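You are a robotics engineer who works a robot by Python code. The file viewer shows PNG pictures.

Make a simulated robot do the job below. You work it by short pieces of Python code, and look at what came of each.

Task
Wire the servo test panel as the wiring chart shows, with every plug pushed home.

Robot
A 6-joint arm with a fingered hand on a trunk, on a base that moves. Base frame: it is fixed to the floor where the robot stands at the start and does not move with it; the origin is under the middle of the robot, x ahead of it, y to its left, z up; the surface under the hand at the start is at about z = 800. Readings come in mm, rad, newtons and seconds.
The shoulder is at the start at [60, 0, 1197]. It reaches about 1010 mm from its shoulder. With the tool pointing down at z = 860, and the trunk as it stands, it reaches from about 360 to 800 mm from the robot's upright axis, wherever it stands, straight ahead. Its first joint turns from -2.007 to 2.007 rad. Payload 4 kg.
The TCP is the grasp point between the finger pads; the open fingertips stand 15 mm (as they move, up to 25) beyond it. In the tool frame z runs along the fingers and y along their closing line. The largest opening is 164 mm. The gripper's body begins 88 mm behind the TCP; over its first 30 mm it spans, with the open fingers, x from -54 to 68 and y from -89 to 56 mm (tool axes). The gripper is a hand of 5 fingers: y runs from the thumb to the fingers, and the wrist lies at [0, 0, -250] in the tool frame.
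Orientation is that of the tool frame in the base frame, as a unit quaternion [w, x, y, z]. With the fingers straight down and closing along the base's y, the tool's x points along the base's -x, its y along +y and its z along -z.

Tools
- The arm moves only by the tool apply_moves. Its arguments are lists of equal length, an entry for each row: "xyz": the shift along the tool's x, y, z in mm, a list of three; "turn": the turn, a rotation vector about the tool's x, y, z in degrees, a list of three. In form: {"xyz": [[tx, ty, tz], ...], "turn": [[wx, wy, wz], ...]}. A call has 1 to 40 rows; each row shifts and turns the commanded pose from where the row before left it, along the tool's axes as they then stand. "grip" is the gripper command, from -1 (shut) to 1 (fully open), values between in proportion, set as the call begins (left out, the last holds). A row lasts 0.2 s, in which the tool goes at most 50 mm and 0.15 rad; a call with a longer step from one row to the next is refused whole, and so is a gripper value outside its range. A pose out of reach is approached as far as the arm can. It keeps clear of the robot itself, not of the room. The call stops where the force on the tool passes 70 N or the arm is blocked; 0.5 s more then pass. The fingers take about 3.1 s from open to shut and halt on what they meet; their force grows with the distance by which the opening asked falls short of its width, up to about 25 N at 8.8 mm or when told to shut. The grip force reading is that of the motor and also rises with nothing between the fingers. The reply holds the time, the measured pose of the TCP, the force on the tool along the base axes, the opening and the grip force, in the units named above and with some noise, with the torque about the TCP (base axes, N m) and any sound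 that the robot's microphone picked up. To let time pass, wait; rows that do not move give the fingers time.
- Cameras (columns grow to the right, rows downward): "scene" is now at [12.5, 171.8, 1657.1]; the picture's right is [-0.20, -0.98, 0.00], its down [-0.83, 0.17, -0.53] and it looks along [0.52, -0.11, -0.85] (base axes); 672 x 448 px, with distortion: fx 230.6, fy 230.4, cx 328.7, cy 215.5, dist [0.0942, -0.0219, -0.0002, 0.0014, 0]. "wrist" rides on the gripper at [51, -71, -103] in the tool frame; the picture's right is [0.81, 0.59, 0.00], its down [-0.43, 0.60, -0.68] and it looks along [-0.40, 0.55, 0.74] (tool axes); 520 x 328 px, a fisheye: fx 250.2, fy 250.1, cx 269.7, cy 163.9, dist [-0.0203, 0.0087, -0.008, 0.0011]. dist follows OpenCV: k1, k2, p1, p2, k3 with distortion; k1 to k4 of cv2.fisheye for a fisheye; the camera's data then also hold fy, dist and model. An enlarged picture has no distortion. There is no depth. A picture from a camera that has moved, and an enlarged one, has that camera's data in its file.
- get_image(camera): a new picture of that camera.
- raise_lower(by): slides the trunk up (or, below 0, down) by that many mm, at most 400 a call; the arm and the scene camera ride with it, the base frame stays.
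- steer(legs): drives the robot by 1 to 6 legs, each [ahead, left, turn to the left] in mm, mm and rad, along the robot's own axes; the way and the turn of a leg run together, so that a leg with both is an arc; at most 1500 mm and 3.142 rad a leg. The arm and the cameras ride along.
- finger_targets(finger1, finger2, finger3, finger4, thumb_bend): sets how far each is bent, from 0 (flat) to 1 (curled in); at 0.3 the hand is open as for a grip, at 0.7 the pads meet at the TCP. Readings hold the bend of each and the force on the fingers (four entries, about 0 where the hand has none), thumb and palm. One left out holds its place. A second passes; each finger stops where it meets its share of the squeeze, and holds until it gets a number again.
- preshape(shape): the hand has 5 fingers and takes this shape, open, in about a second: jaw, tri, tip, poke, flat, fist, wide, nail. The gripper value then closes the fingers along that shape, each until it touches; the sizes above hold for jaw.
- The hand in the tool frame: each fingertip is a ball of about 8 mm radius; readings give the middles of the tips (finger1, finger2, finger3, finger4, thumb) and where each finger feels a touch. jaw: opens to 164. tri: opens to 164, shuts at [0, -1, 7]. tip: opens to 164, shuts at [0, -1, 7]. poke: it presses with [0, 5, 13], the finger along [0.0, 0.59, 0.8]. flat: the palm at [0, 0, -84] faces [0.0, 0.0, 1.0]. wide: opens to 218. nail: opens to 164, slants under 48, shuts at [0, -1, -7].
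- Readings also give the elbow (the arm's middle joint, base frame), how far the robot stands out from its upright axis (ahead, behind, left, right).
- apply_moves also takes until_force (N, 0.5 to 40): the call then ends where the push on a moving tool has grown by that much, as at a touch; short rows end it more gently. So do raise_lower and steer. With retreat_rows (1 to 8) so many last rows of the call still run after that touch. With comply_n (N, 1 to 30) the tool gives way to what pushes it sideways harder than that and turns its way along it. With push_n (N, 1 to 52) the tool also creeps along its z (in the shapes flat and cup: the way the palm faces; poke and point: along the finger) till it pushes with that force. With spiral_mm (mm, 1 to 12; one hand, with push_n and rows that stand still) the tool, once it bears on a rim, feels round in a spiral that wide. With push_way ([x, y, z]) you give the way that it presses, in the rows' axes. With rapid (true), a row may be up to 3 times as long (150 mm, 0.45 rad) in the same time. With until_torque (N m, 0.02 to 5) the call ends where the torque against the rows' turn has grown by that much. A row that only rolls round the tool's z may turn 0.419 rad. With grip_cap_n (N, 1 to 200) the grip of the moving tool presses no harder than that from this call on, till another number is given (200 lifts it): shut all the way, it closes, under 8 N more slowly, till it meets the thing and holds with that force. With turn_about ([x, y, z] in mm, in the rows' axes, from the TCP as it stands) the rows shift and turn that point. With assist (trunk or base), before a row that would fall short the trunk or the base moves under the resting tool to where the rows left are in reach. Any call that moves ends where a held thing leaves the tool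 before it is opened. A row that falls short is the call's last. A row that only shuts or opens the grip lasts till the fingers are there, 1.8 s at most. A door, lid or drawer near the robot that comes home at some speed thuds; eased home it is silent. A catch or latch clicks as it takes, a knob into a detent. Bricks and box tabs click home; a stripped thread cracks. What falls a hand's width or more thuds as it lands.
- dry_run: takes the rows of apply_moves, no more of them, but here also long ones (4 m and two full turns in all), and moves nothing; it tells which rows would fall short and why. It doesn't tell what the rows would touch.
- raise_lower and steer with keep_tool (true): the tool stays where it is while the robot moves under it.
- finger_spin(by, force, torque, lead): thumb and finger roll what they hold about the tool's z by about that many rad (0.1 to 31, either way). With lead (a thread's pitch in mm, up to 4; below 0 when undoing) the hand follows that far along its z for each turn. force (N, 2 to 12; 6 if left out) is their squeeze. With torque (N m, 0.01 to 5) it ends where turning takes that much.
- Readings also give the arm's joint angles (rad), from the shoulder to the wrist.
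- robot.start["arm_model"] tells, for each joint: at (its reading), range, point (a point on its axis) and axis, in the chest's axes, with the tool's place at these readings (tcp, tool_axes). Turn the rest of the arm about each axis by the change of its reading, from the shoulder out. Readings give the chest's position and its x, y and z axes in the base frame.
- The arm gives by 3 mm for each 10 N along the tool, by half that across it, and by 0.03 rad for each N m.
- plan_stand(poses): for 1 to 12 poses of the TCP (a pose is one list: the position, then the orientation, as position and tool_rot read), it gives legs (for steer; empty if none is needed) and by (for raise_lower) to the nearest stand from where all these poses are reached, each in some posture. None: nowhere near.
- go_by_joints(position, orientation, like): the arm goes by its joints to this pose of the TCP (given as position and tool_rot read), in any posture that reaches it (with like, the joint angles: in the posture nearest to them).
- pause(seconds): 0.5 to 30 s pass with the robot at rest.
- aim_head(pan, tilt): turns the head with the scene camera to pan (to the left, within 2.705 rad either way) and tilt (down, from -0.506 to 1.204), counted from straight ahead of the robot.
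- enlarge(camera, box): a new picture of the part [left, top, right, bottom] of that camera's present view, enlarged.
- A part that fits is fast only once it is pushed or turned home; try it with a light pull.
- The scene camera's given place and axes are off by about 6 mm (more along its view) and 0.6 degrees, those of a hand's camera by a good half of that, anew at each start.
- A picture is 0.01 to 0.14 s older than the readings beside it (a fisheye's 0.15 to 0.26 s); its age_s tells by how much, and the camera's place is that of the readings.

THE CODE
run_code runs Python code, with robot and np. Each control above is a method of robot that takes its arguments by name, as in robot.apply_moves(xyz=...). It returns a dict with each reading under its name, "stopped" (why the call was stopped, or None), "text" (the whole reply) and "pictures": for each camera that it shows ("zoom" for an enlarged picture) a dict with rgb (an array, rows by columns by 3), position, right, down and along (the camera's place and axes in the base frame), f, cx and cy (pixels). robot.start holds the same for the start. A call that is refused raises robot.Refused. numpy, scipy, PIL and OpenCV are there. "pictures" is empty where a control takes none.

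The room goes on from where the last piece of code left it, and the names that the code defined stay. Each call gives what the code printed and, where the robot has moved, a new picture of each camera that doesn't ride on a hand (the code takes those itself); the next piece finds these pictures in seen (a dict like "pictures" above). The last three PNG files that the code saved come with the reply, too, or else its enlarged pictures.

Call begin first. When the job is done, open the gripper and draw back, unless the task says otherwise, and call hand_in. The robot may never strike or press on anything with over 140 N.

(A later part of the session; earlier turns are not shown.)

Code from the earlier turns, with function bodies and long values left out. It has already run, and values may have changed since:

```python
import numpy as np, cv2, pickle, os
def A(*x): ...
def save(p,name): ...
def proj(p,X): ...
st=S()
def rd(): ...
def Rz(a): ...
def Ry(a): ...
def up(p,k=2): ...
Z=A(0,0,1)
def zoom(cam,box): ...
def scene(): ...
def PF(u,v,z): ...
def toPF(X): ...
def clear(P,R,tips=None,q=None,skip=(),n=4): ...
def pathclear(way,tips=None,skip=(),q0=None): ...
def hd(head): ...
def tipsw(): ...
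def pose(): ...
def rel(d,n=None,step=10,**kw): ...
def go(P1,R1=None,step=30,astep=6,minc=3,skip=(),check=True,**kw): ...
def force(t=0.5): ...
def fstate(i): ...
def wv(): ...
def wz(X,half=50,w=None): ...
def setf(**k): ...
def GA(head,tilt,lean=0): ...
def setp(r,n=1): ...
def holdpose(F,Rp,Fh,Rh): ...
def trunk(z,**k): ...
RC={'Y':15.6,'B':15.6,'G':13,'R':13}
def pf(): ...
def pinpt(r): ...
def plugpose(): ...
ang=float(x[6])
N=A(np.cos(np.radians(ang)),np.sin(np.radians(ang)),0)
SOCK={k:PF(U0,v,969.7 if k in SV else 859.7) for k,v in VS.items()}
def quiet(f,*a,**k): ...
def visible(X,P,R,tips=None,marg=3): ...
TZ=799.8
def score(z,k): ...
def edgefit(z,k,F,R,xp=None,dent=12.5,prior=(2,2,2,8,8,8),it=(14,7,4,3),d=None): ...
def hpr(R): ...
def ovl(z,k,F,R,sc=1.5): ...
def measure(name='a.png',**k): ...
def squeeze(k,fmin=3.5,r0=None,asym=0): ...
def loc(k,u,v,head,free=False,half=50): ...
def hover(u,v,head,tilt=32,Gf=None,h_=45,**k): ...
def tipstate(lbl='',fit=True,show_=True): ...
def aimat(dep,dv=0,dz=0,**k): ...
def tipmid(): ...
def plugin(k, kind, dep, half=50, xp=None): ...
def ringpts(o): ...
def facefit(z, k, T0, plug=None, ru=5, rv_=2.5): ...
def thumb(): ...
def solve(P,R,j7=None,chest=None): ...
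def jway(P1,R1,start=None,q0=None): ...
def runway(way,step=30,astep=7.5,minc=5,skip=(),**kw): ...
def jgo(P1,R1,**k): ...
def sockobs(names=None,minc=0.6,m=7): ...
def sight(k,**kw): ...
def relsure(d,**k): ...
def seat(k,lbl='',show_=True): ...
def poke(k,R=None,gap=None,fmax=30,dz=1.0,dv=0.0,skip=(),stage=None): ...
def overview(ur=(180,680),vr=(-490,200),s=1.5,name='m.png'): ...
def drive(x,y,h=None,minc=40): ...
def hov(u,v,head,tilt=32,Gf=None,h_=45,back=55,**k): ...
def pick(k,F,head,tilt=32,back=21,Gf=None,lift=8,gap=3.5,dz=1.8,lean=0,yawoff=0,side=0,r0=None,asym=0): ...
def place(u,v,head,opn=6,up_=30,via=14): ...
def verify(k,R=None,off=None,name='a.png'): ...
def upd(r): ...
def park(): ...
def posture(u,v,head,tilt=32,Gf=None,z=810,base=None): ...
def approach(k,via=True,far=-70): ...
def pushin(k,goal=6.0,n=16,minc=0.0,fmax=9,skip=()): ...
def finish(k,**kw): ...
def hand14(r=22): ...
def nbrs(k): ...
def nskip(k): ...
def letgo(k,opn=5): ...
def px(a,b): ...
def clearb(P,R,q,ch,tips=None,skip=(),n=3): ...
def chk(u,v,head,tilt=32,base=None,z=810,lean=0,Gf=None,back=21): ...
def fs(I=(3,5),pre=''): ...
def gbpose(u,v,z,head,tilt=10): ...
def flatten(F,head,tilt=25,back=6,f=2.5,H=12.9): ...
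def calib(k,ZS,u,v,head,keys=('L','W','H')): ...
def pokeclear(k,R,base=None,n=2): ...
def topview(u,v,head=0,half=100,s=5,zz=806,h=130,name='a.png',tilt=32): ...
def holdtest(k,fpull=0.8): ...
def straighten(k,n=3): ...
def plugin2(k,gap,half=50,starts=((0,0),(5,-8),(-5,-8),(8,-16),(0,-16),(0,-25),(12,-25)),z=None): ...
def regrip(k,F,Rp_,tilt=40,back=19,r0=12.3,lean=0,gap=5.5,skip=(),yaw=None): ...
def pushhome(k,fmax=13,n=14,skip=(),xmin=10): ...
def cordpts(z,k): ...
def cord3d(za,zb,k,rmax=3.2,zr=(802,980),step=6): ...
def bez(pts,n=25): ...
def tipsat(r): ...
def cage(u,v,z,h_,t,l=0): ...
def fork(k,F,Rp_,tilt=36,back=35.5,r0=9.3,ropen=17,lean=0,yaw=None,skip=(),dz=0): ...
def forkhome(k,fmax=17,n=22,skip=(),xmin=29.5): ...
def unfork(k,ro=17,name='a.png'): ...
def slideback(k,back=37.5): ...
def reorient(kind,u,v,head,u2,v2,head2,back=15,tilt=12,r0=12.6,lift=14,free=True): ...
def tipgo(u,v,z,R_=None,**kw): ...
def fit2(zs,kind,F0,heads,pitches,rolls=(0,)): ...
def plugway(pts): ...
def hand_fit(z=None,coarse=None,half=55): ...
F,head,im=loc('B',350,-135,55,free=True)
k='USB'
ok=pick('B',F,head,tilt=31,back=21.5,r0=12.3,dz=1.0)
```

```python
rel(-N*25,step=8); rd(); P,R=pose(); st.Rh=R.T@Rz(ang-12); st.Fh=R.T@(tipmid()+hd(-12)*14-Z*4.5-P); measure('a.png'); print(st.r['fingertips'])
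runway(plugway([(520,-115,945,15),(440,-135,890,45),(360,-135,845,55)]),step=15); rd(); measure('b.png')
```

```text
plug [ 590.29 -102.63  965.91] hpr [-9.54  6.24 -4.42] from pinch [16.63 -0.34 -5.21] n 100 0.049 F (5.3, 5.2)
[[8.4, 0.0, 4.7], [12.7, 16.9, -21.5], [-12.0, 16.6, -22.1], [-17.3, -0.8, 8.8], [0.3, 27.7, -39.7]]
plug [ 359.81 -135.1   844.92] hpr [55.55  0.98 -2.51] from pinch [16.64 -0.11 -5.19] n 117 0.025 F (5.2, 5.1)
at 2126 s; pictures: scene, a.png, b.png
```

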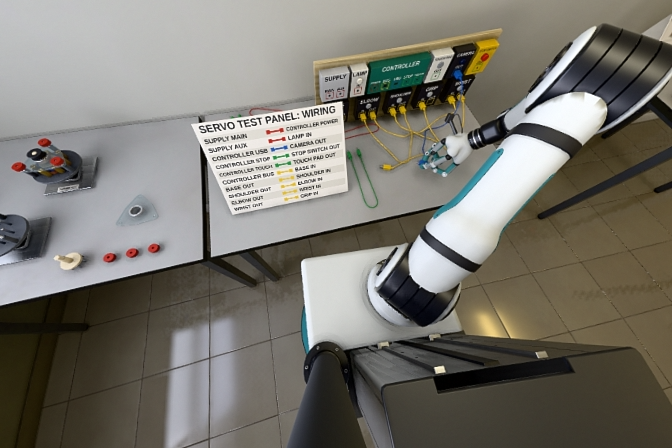

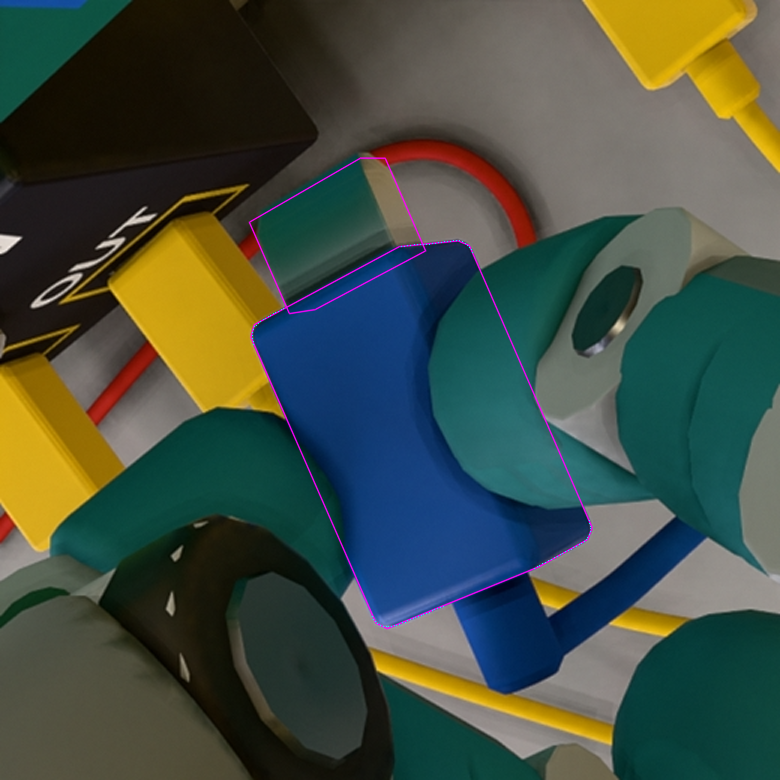

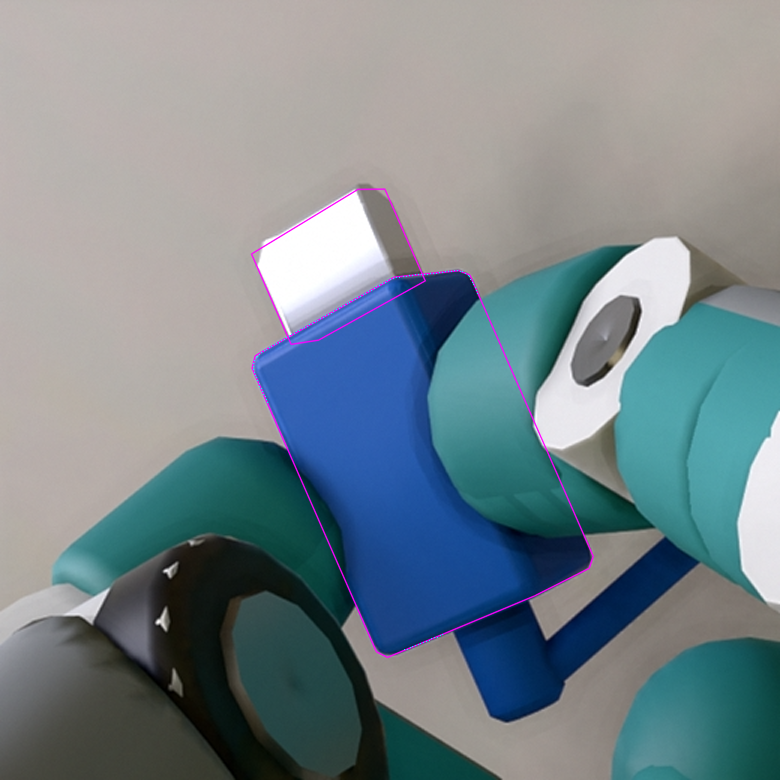

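```python
Rp_=Rz(ang+58)@Ry(10); P1,R1=holdpose(PF(355,-135,805.5),Rp_,st.Fh,st.Rh); print(clear(P1,R1))
go(P1+Z*12,R1,step=8); quiet(go,P1,R1,check=False,step=3,until_force=1.5); setf(f1=fstate(1)[0]+8,f4=fstate(4)[0]+8); relsure(Z*50,step=10); hand14(20)
hov(355,-135,52,tilt=30); F,head,im=loc('B',355,-135,56,free=True); save(im,'b.png'); park(); overview()
```

```text
[(3.7, 'table', 'f2l1'), (178.8, 'plugSO', 'cam'), (184.3, 'plugSI', 'cam'), (187.1, 'plugGI', 'cam')]
loc [ 353.14 -135.03  805.18] [60.89  0.46 -0.44] 279 0.021
at 2145 s; pictures: scene, b.png, m.png
```

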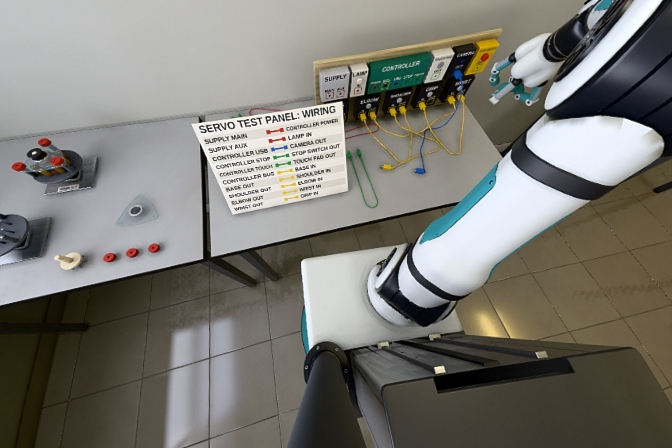

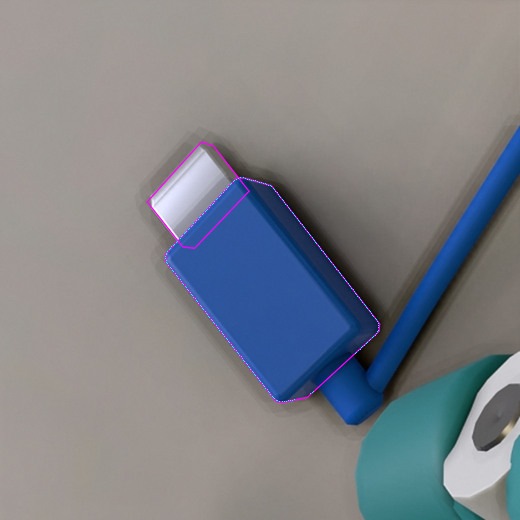

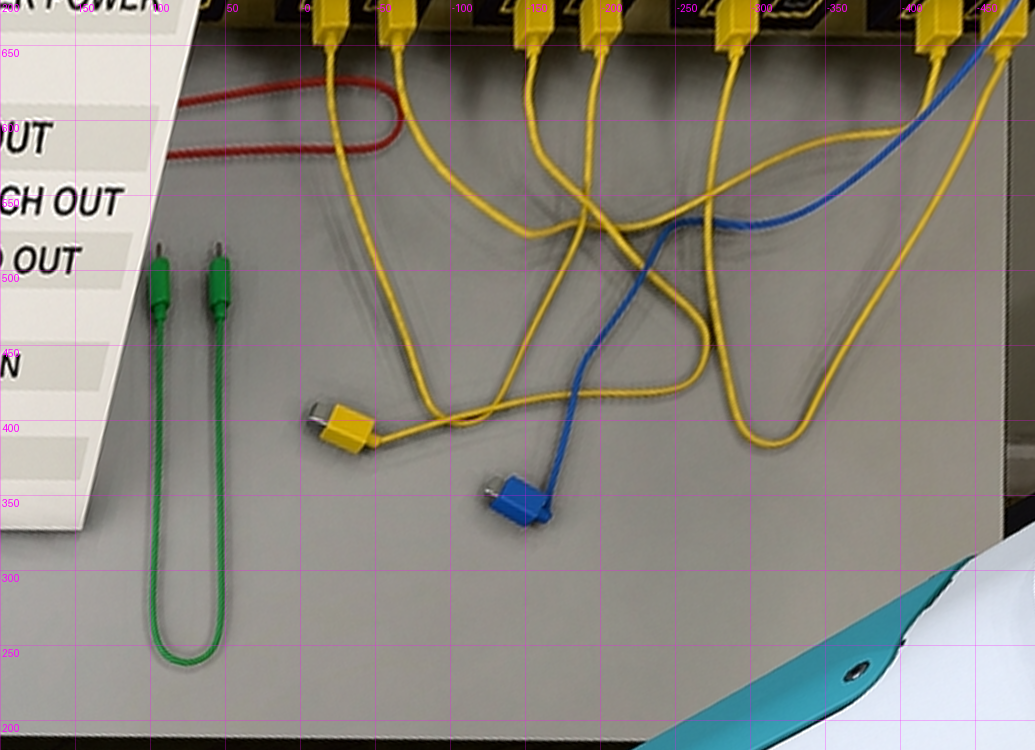

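```python
trunk(1200)
for hh_ in (110,130,145): print(hh_,chk(330,-120,hh_,15,back=36))
hov(353,-135,60,tilt=18); F,head,im=loc('B',353,-135,61,free=True); save(im,'b.png')
ok=pick('B',F,head,tilt=12,back=11,r0=12.7,dz=1.2); print(ok)
if ok:
    runway(plugway([(345,-130,825,90),(310,-112,825,135)]),step=8); place(305,-110,138); rd(); F,head,im=loc('B',305,-110,138,free=True); save(im,'b.png'); save(up(wv(),2),'c.png')
```

```text
trunk None [-129.7, 139.1, 1199.5]
110 (0.6, array([0.63, 0.94, 0.  , 1.63, 0.17, 0.81, 0.37]), [(1.9, 'table', 'f4l2'), (179.3, 'plugGI', 'f2l0'), (181.8, 'plugSO', 'f2l0')])
130 (0.56, array([0.57, 0.97, 0.  , 1.57, 0.07, 0.86, 0.16]), [(1.9, 'table', 'f4l2'), (151.9, 'plugSO', 'f2l0'), (158.6, 'plugSI', 'f2l0')])
145 (0.54, array([0.52, 0.97, 0.  , 1.56, 0.  , 0.87, 0.  ]), [(1.9, 'table', 'f4l2'), (140.6, 'plugSO', 'f2l0'), (141.7, 'plugSI', 'f2l0')])
loc [ 354.32 -134.45  807.65] [60.85 -0.27  0.3 ] 306 0.018
touch z [810.8 809.8] (0.2, 0.2) squeeze r=12.7  f1[14.84  0.93  7.2 ] F=4.9 t=[8.0, -4.5, 7.3] f4[14.82 -2.29  7.3 ] F=4.9 t=[-9.2, -4.6, 7.0] ft [0.9, 0.1, 0.0]
plug [ 353.32 -136.02  813.71] hpr [66.71  0.77  1.14] from pinch [10.58  0.62 -4.37] n 83 0.016 F (4.8, 4.8)
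 f1[16.42  0.6   7.6 ] F=4.8 t=[9.4, -4.8, 7.1] f4[14.65 -1.19  6.6 ] F=4.8 t=[-7.8, -3.2, 7.1] ft [-0.3, 0.1, 0.9]
True
loc [ 305.67 -110.49  803.92] [145.9   -0.42   0.2 ] 167 0.016
at 2168 s; pictures: scene, a.png, b.png, c.png
```

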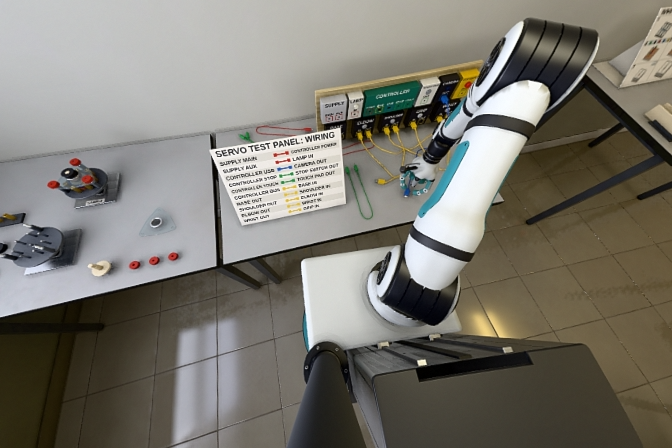

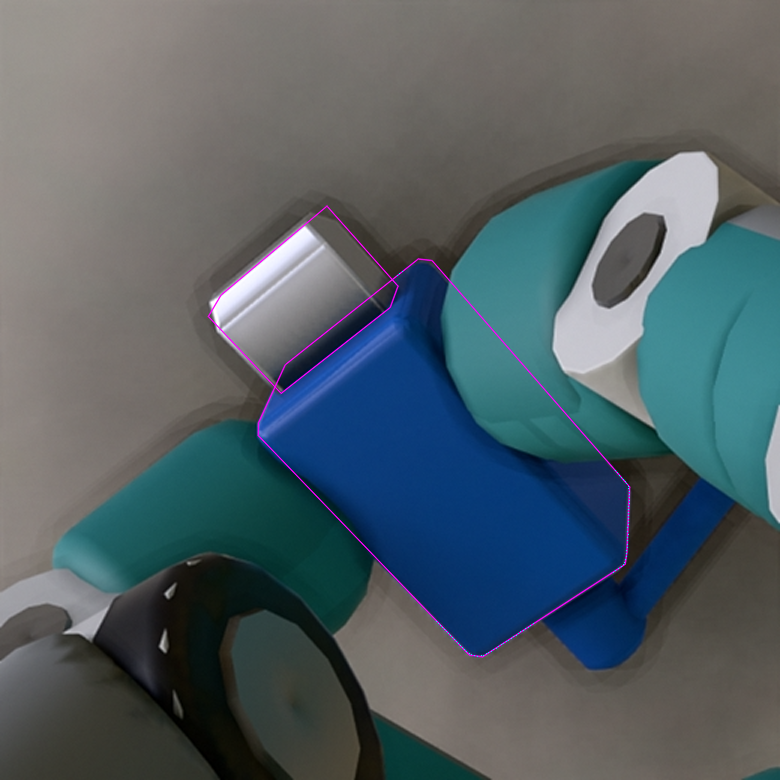

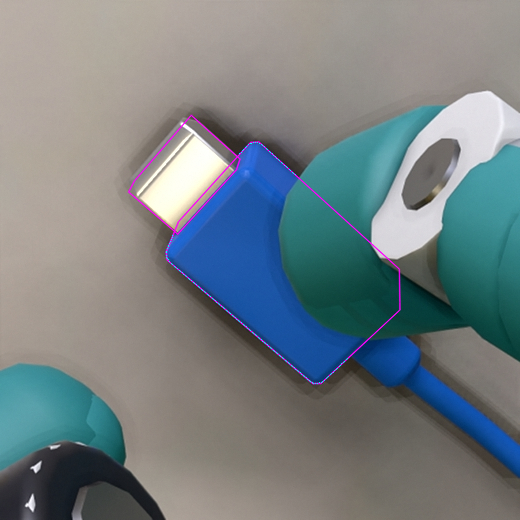

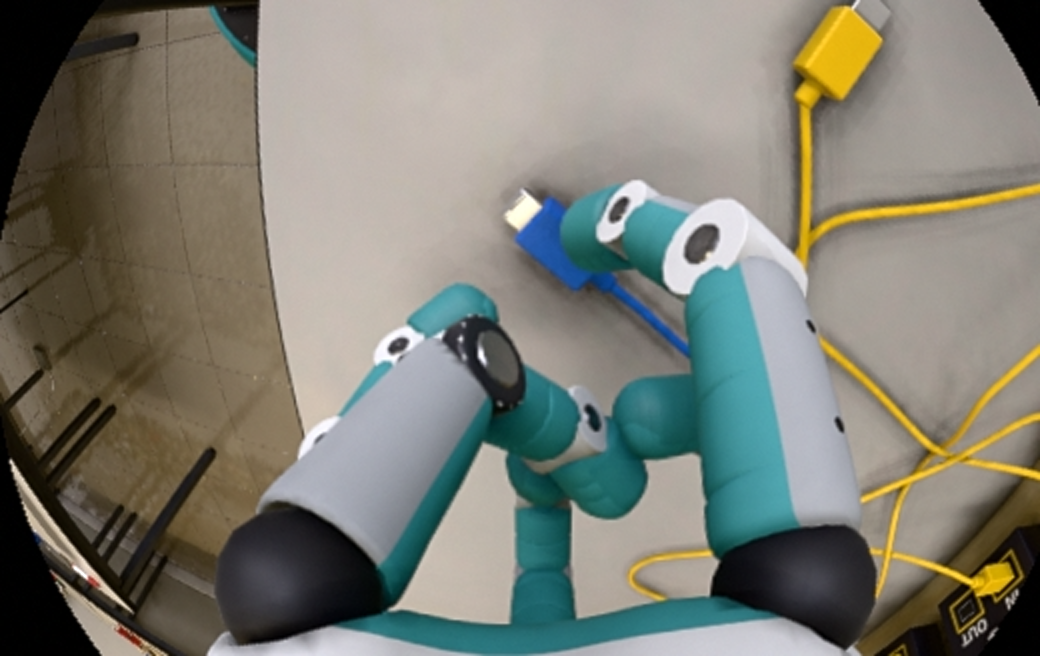

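```python
def pick2(k,F,head,tilt=32,back=21,ropen=None,r0=12.3,dz=1.0,Gf=None,lift=8,rc=None,lean=0,yawoff=0,low=None):
    Gf=Gf or GA; rc=rc or RC[k]; ropen=ropen or rc+3.6; a=hd(head); Rg=Gf(head+yawoff,tilt,lean); G=A(F)-a*back; G[2]=TZ+10.5
    setp(ropen); Pg=G-Rg@pinpt(rc)
    go(Pg+Z*22,Rg); quiet(go,Pg+Z*4.5,Rg,check=False,step=5,until_force=4)
    quiet(rel,-Z*10,step=0.8,until_force=1.5); zs=[toPF(t)[2] for t in tipsw()][0::3]; print('touch z',np.round(zs,1),pf(),end=' ')
    if min(zs)>TZ+12.8: print('stands on something'); return False
    relsure(Z*1.5); rd(); z=wz(A(F)-a*10,55); st.z0=z
    F_,R_,inf=edgefit(z,k,F,Rz(ang+head),prior=(3,3,1.5,1,3,4)); P,R=pose(); d=R_.T@(F_-(P+R@pinpt(rc))); print('pre',d,inf['n'],inf['rms'])
    if inf['n']<70 or np.linalg.norm(F_-F)>5: F_,R_=A(F),Rz(ang+head); c=np.zeros(3)
    else: c=a*np.clip(d[0]-back,-3,3)+np.cross(Z,a)*np.clip(d[1]-0.5,-2,2)
    relsure(c+Z*(dz-1.5),n=2,filt=0); setp(r0); fs((1,4))
    P,R=pose(); st.k=k; st.Rh=R.T@R_; st.Fh=R.T@(F_-P)
    if min(pf())<1.0: print('no hold'); return False
    relsure(Z*lift,step=3); rd()
    if min(pf())<1.0: print('lost it'); return False
    measure(); return True
hov(305,-110,146,tilt=22,back=65); F,head,im=loc('B',305.7,-110.5,146); save(im,'b.png')
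ok=pick2('B',F,head,tilt=22,back=36.0,ropen=15,r0=8.8,rc=10.5,dz=0.6); print(ok); fs((1,4)); save(wz(F-hd(head)*20,60)['rgb'],'c.png')
```

```text
loc [ 305.05 -110.76  804.29] [145.84  -0.2    0.25] 282 0.022
touch z [810.8 809.5] (1.5, 0.7) pre [36.29 -1.26 -2.9 ] 311 0.02
 f1[10.65 -0.74  7.  ] F=0.2 t=None f4[9.92 0.77 5.9 ] F=2.7 t=[-9.7, 1.1, 15.2] ft [0.9, 0.7, 3.4]
no hold
False
 f1[10.65 -0.74  7.  ] F=0.2 t=None f4[9.92 0.77 5.9 ] F=2.7 t=[-9.7, 1.1, 15.2] ft [0.9, 0.7, 3.4]
at 2179 s; pictures: scene, b.png, c.png
```

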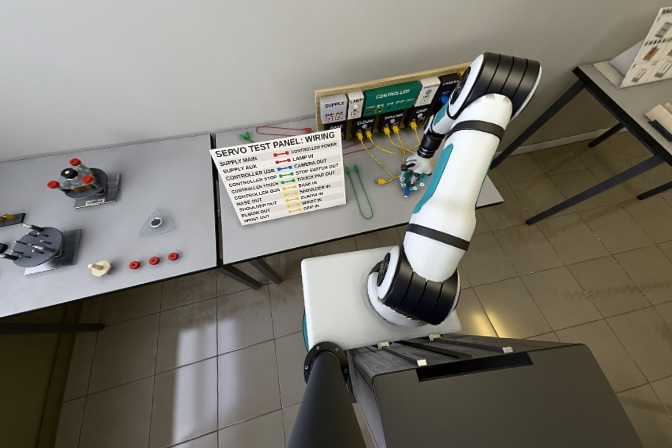

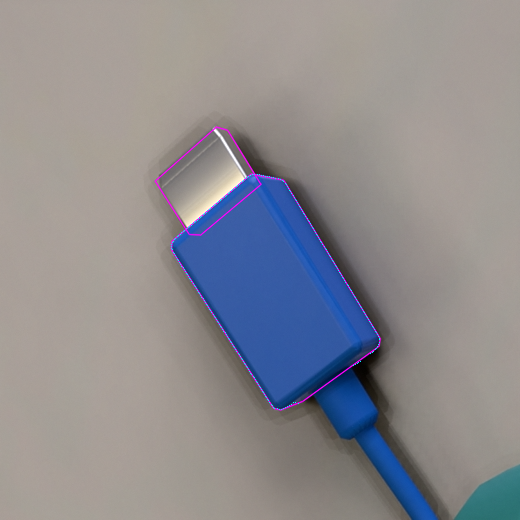

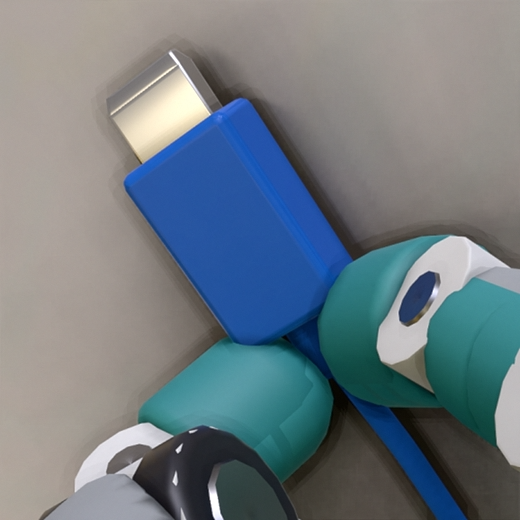

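```python
setp(16); relsure(Z*25,step=8); hov(*toPF(F)[:2],head,tilt=22,back=60); F,head,im=loc('B',*toPF(F+hd(head)*1)[:2],head); save(im,'b.png')
ok=pick2('B',F,head,tilt=22,back=36.0,ropen=15,r0=6.3,rc=9.5,dz=0.8); print(ok); fs((1,4)); save(wz(F-hd(head)*20,60)['rgb'],'c.png')
```

```text
loc [ 304.72 -109.25  805.7 ] [149.92  -0.14   0.33] 286 0.023
touch z [810.4 811.1] (0.1, 0.0) pre [35.41  0.74 -4.41] 294 0.021
 f1[6.87 0.55 5.7 ] F=2.2 t=[2.6, -2.1, 9.4] f4[6.32 0.05 6.7 ] F=2.6 t=[-3.4, -2.9, 11.5] ft [0.3, 0.4, 0.9]
lost it
False
 f1[ 8.31 -0.35  5.7 ] F=0.0 t=None f4[ 8.76 -0.22  7.  ] F=0.1 t=None ft [-0.5, 0.0, 0.4]
at 2194 s; pictures: scene, b.png, c.png
```

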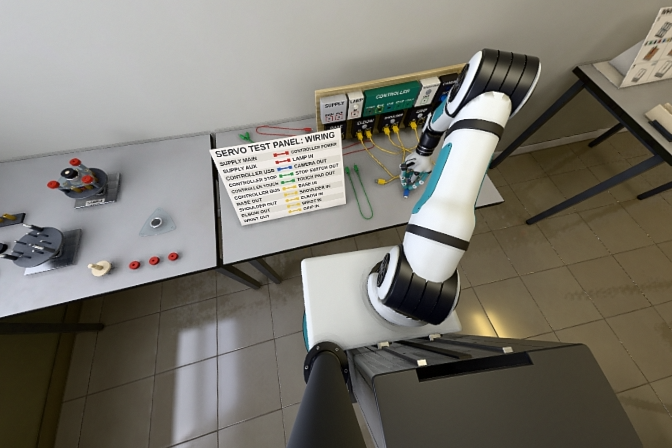

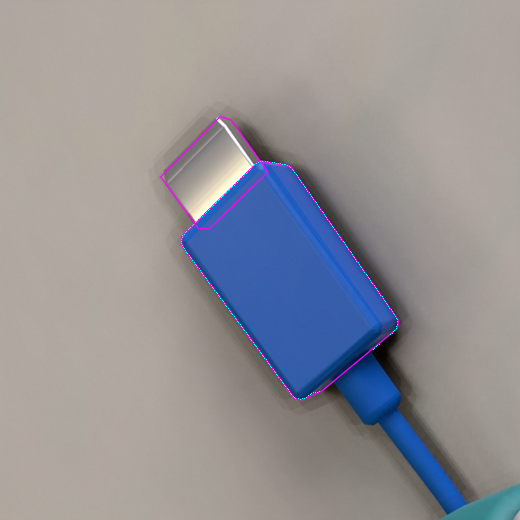

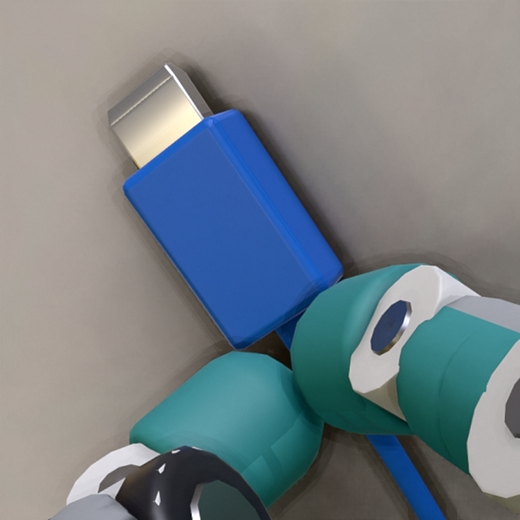

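```python
setp(19); relsure(Z*25,step=8); hov(*toPF(F)[:2],head,tilt=25,back=60); F,head,im=loc('B',*toPF(F+hd(head)*1)[:2],head); save(im,'b.png')
ok=pick2('B',F,head,tilt=26,back=29.0,r0=11.9,dz=1.0); print(ok); fs((1,4))
if ok:
    for i in range(3): force(3); measure('c.png')
```

```text
loc [ 303.62 -108.32  804.99] [151.26  -0.01   0.42] 281 0.023
touch z [810.5 811.4] (1.1, 0.1) pre [28.12  1.06 -5.1 ] 306 0.027
 f1[14.17  0.71  9.1 ] F=6.6 t=[7.9, -5.0, 8.7] f4[14.29  0.3   9.8 ] F=7.0 t=[-9.6, -5.1, 9.0] ft [0.6, 0.2, 3.1]
plug [ 303.83 -108.21  811.32] hpr [150.27   0.77  -0.22] from pinch [29.    0.04 -4.18] n 214 0.014 F (6.1, 5.8)
True
 f1[14.43  0.9   8.6 ] F=6.1 t=[8.2, -5.5, 9.2] f4[14.29  0.3   9.8 ] F=5.8 t=[-7.8, -4.7, 8.9] ft [-0.6, -0.3, -0.4]
plug [ 303.73 -108.26  811.1 ] hpr [150.22   0.73  -0.41] from pinch [29.06  0.18 -4.42] n 212 0.018 F (6.0, 5.8)
plug [ 303.73 -108.26  811.1 ] hpr [150.22   0.74  -0.41] from pinch [29.06  0.18 -4.41] n 213 0.019 F (6.0, 5.8)
plug [ 303.72 -108.26  811.08] hpr [150.21   0.73  -0.43] from pinch [29.07  0.19 -4.43] n 213 0.019 F (6.0, 5.7)
at 2216 s; pictures: scene, b.png, a.png, c.png
```

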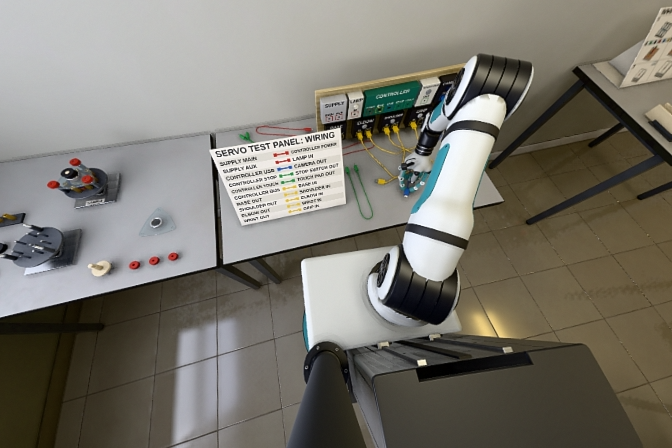

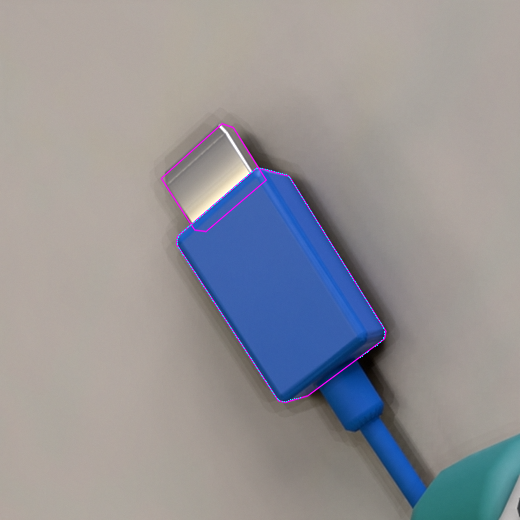

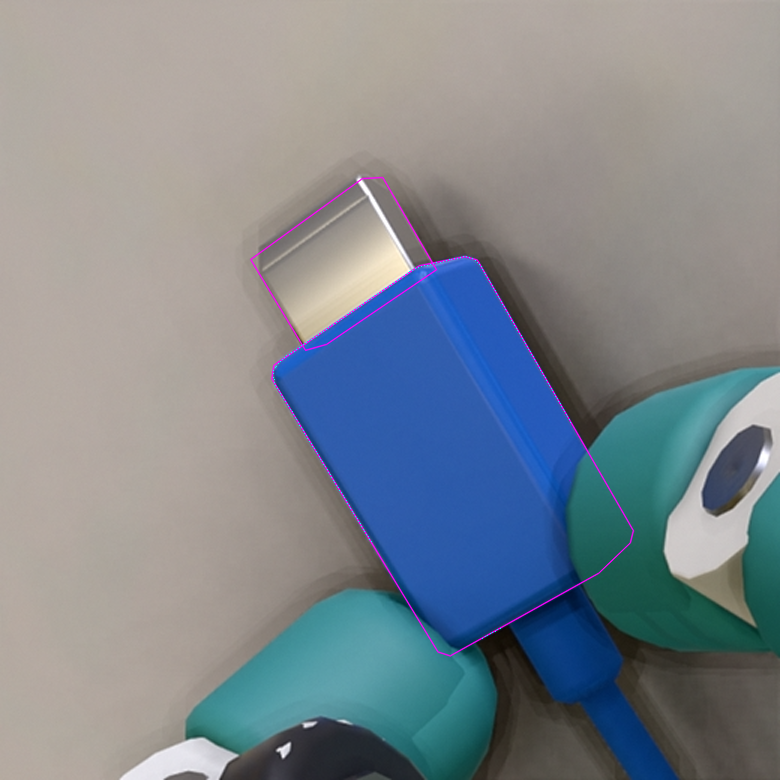

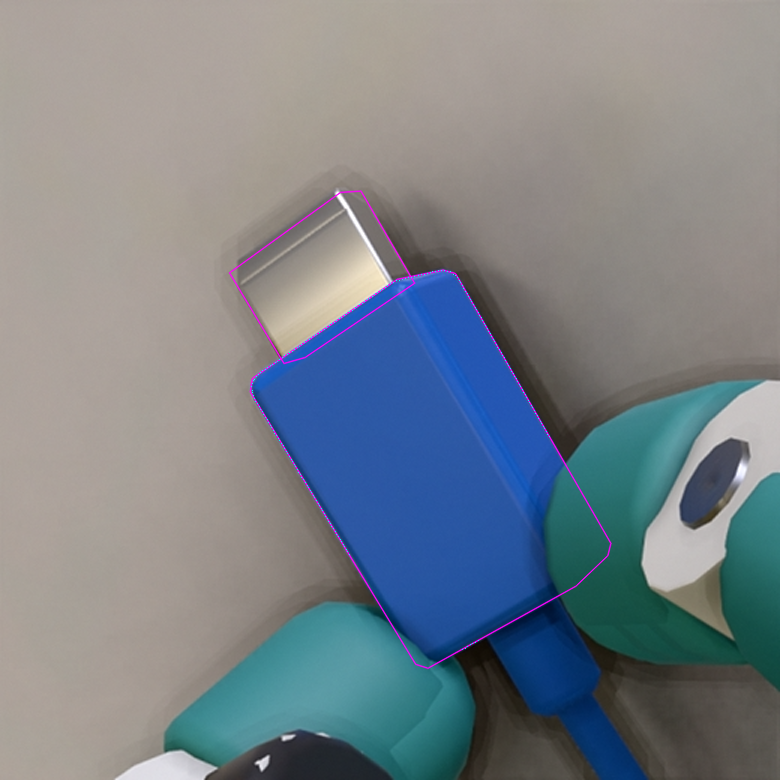

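```python
place(304,-108,150,via=6); hov(304,-108,150,tilt=25,back=60); F,head,im=loc('B',304,-108,150)
ok=pick2('B',F,head,tilt=26,back=29.8,r0=11.0,dz=1.0); print(ok); fs((1,4))
if ok:
    for i in range(2): force(3); measure('c.png')
```

```text
loc [ 304.22 -108.51  805.55] [150.03  -0.02   0.51] 279 0.022
touch z [809.9 809.4] (0.0, 0.3) pre [29.25 -1.56 -4.63] 297 0.022
 f1[14.8   0.39  8.5 ] F=7.2 t=[8.7, -4.9, 10.4] f4[14.56 -1.15  7.5 ] F=6.9 t=[-8.2, -6.0, 8.5] ft [-0.3, 0.2, 3.3]
plug [ 305.6  -106.98  811.54] hpr [148.54   0.68   1.57] from pinch [30.17  0.53 -4.75] n 220 0.015 F (6.9, 6.8)
True
 f1[14.21  1.88  8.3 ] F=6.9 t=[9.0, -5.1, 8.4] f4[14.07  0.58  7.8 ] F=6.8 t=[-8.5, -6.0, 9.0] ft [0.1, -0.4, 0.2]
plug [ 305.61 -106.95  811.61] hpr [148.52   0.63   1.66] from pinch [30.17  0.5  -4.7 ] n 220 0.013 F (7.0, 6.8)
plug [ 305.61 -106.95  811.6 ] hpr [148.53   0.65   1.65] from pinch [30.17  0.5  -4.7 ] n 220 0.014 F (6.9, 6.8)
at 2236 s; pictures: scene, a.png, c.png
```

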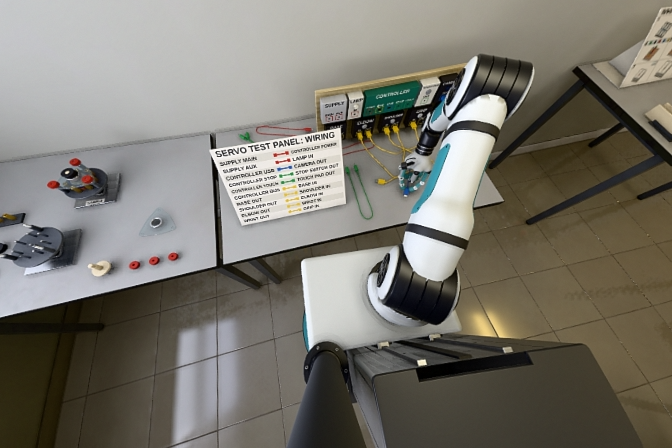

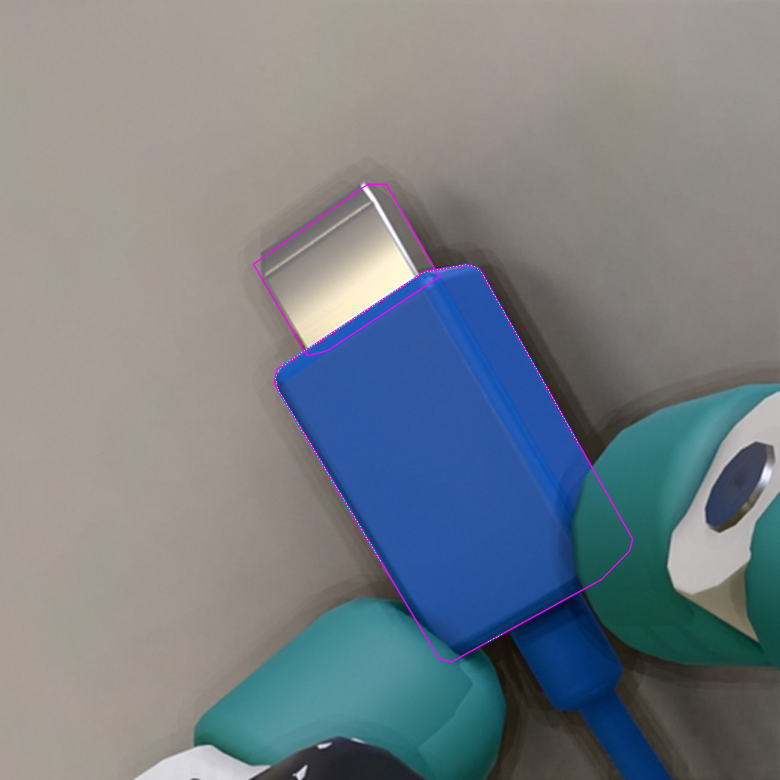

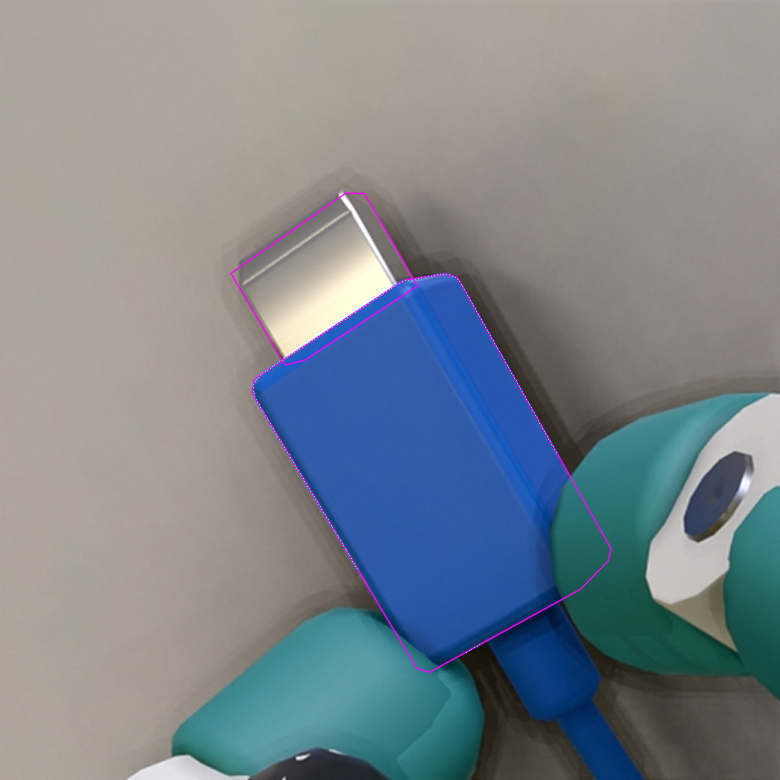

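```python
k='USB'; way=plugway([(320,-105,835,130),(365,-95,850,90),(440,-100,890,55),(500,-105,945,22),(545,-105,969,0)]); print(pathclear(way))
P_,R_=holdpose(SOCK[k],Rz(ang),st.Fh,st.Rh); m,q=solve(P_,R_); print(m,q,clear(P_,R_))
runway(way[:3],step=10,astep=5); rd(); measure('a.png'); save(up(wv(),2),'b.png')
```

```text
{'q': array([0.42, 0.55, 0.  , 1.87, 0.6 , 0.36, 2.08]), 'margin': 0.29, 'err': 0.0, 'dq': 0.21, 'clear': (13.3, 'table', 'f1l2')}
0.6719793123447868 [0.35 0.71 0.   1.59 0.42 0.45 2.33] [(14.7, 'upper', 'f5l0'), (44.3, 'lower', 'f4l2'), (46.7, 'board', 'f5l0'), (61.4, 'knob', 'f1l2')]
plug [364.85 -94.78 849.96] hpr [90.1  -0.06  0.19] from pinch [30.4   0.59 -4.81] n 222 0.016 F (6.6, 6.6)
at 2240 s; pictures: scene, a.png, b.png
```

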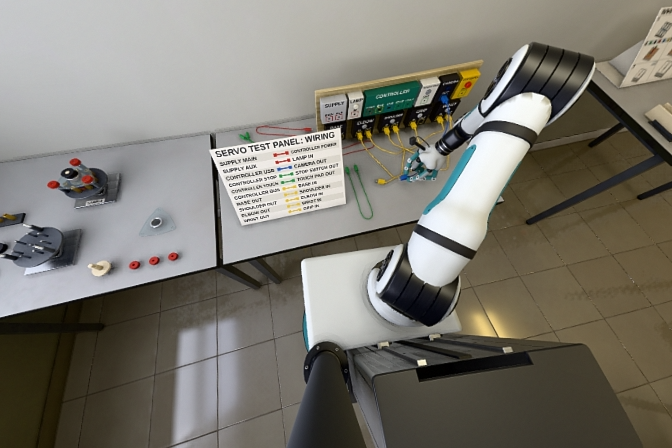

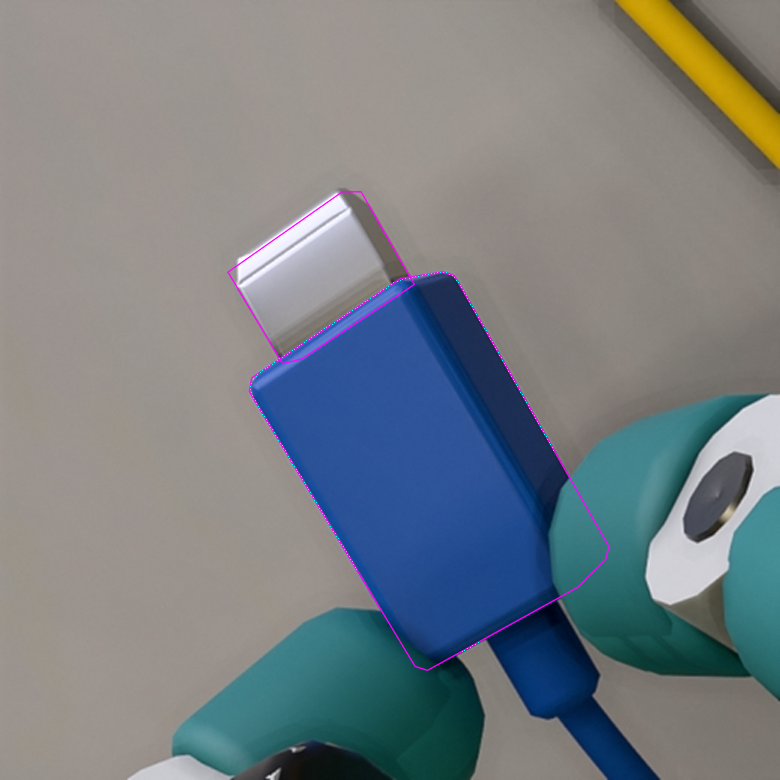

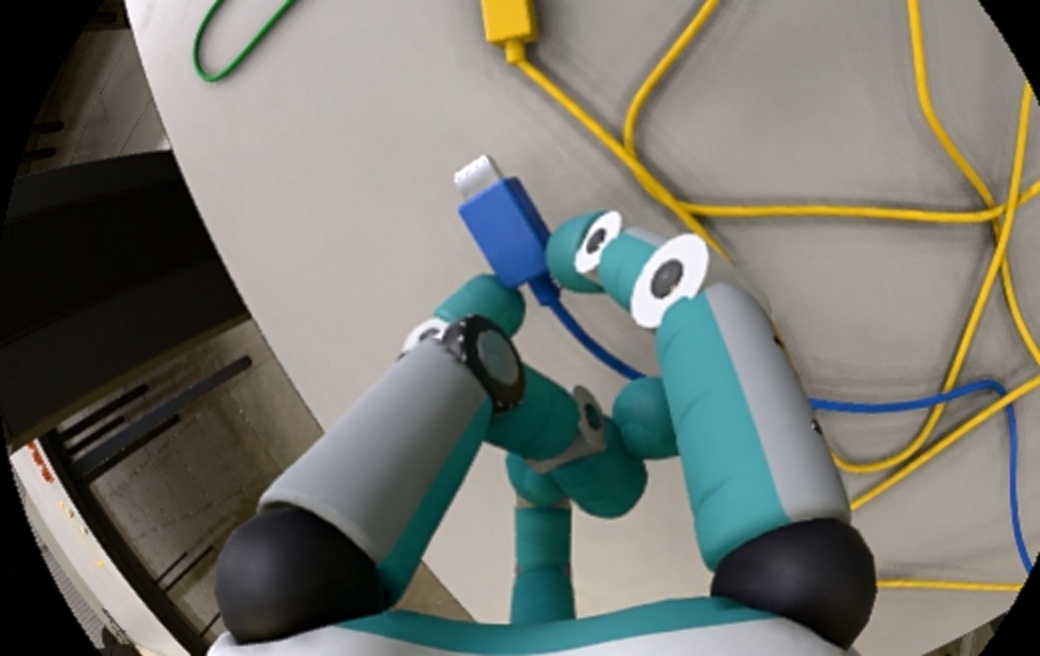

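```python
runway(plugway([(420,-100,890,60)]),step=10,astep=5); measure(None)
assert st.rel[0]<31.2
runway(plugway([(490,-105,945,25),(545,-105,969,0)]),step=12,astep=5); rd(); measure(None)
assert st.rel[0]<31.5
approach(k,via=False); save(ovl(st.z,'B',*plugpose()),'a.png')
```

```text
plug [ 420.05 -100.    889.99] hpr [60.09  0.04 -0.59] from pinch [30.42  0.6  -4.62] n 221 0.022 F (6.5, 6.5)
!! heard thud 2244.5
STOPPED: stopped in row 13: the held thing left the tool; the commanded pose is now the measured one
Traceback (most recent call last):
  File "code207", line 3, in <module>
    runway(plugway([(490,-105,945,25),(545,-105,969,0)]),step=12,astep=5); rd(); measure(None)
    ~~~~~~^^^^^^^^^^^^^^^^^^^^^^^^^^^^^^^^^^^^^^^^^^^^^^^^^^^^^^^^^^^^^^^
Exception: stopped stopped in row 13: the held thing left the tool; the commanded pose is now the measured one
at 2245 s; pictures: scene, 5139_zoom.png
```

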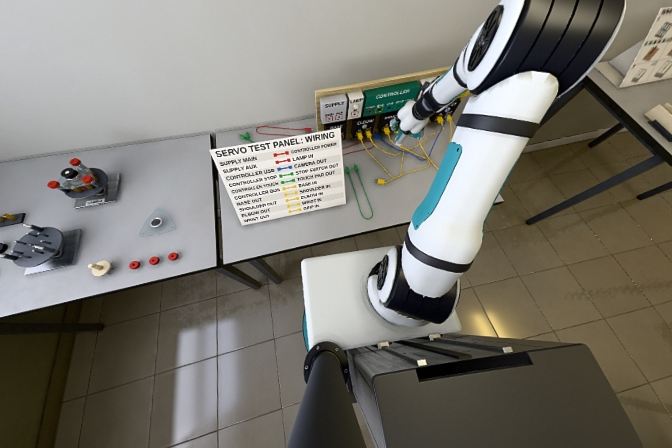

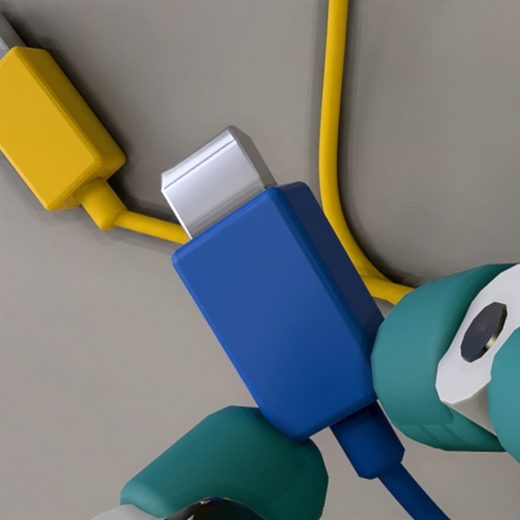

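```python
print(toPF(pose()[0])); setp(20); park(); overview(); sc=scene(); uv=proj(sc,PF(590,-80,830)); save(zoom('scene',[uv[0]-40,uv[1]-25,uv[0]+40,uv[1]+28])['rgb'],'c.png')
```

```text
[ 504.01 -103.73  977.65]
at 2249 s; pictures: scene, m.png, c.png
```

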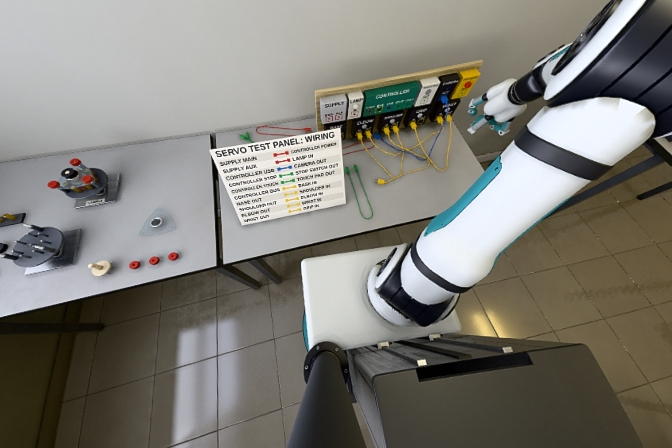

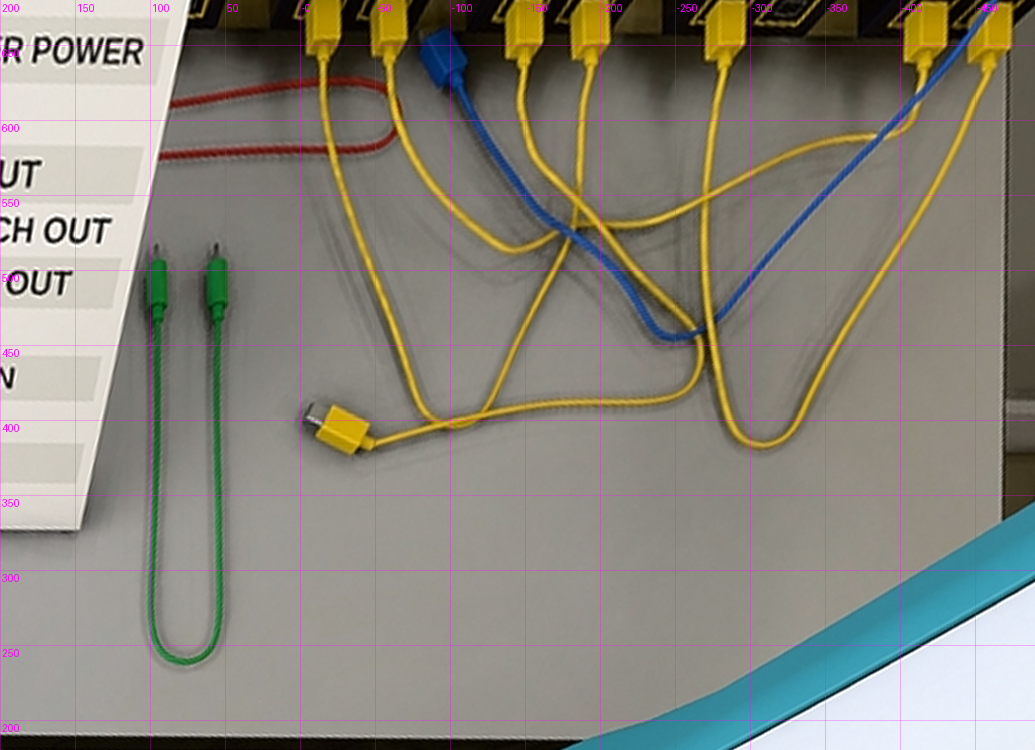

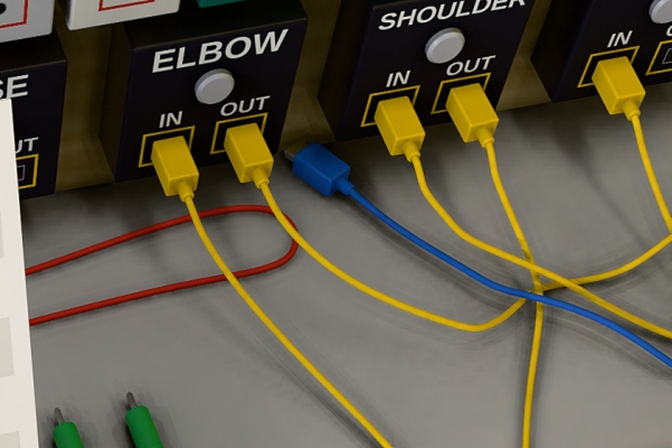

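```python
X=PF(575,-120,820); Rv_=GA(0,40); jgo(PF(470,10,935)-Rv_@pinpt(15),Rv_); rd(); zb=wz(X,110)
Rv_=GA(10,40); go(PF(470,-150,945)-Rv_@pinpt(15),Rv_); rd(); za=wz(X,110); print(toPF(za['position']),toPF(zb['position']))
c3=cord3d(za,zb,'B',zr=(801,880),step=4); c3=c3[np.argsort(-c3[:,0])]; print(np.round(c3[::3]))
save(np.hstack([cv2.resize(z['rgb'],(640,640)) for z in (za,zb)]),'a.png')
```

```text
[ 460.94 -204.27 1070.85] [ 452.83  -41.46 1061.07]
[[ 615. -108.  812.]
 [ 607. -112.  812.]
 [ 595. -119.  810.]
 [ 579. -128.  811.]
 [ 551. -143.  816.]
 [ 540. -150.  818.]
 [ 527. -160.  820.]
 [ 518. -173.  820.]
 [ 510. -183.  822.]
 [ 505. -189.  822.]
 [ 498. -198.  822.]
 [ 491. -206.  820.]
 [ 483. -216.  817.]
 [ 476. -222.  815.]]
at 2256 s; pictures: scene, a.png
```

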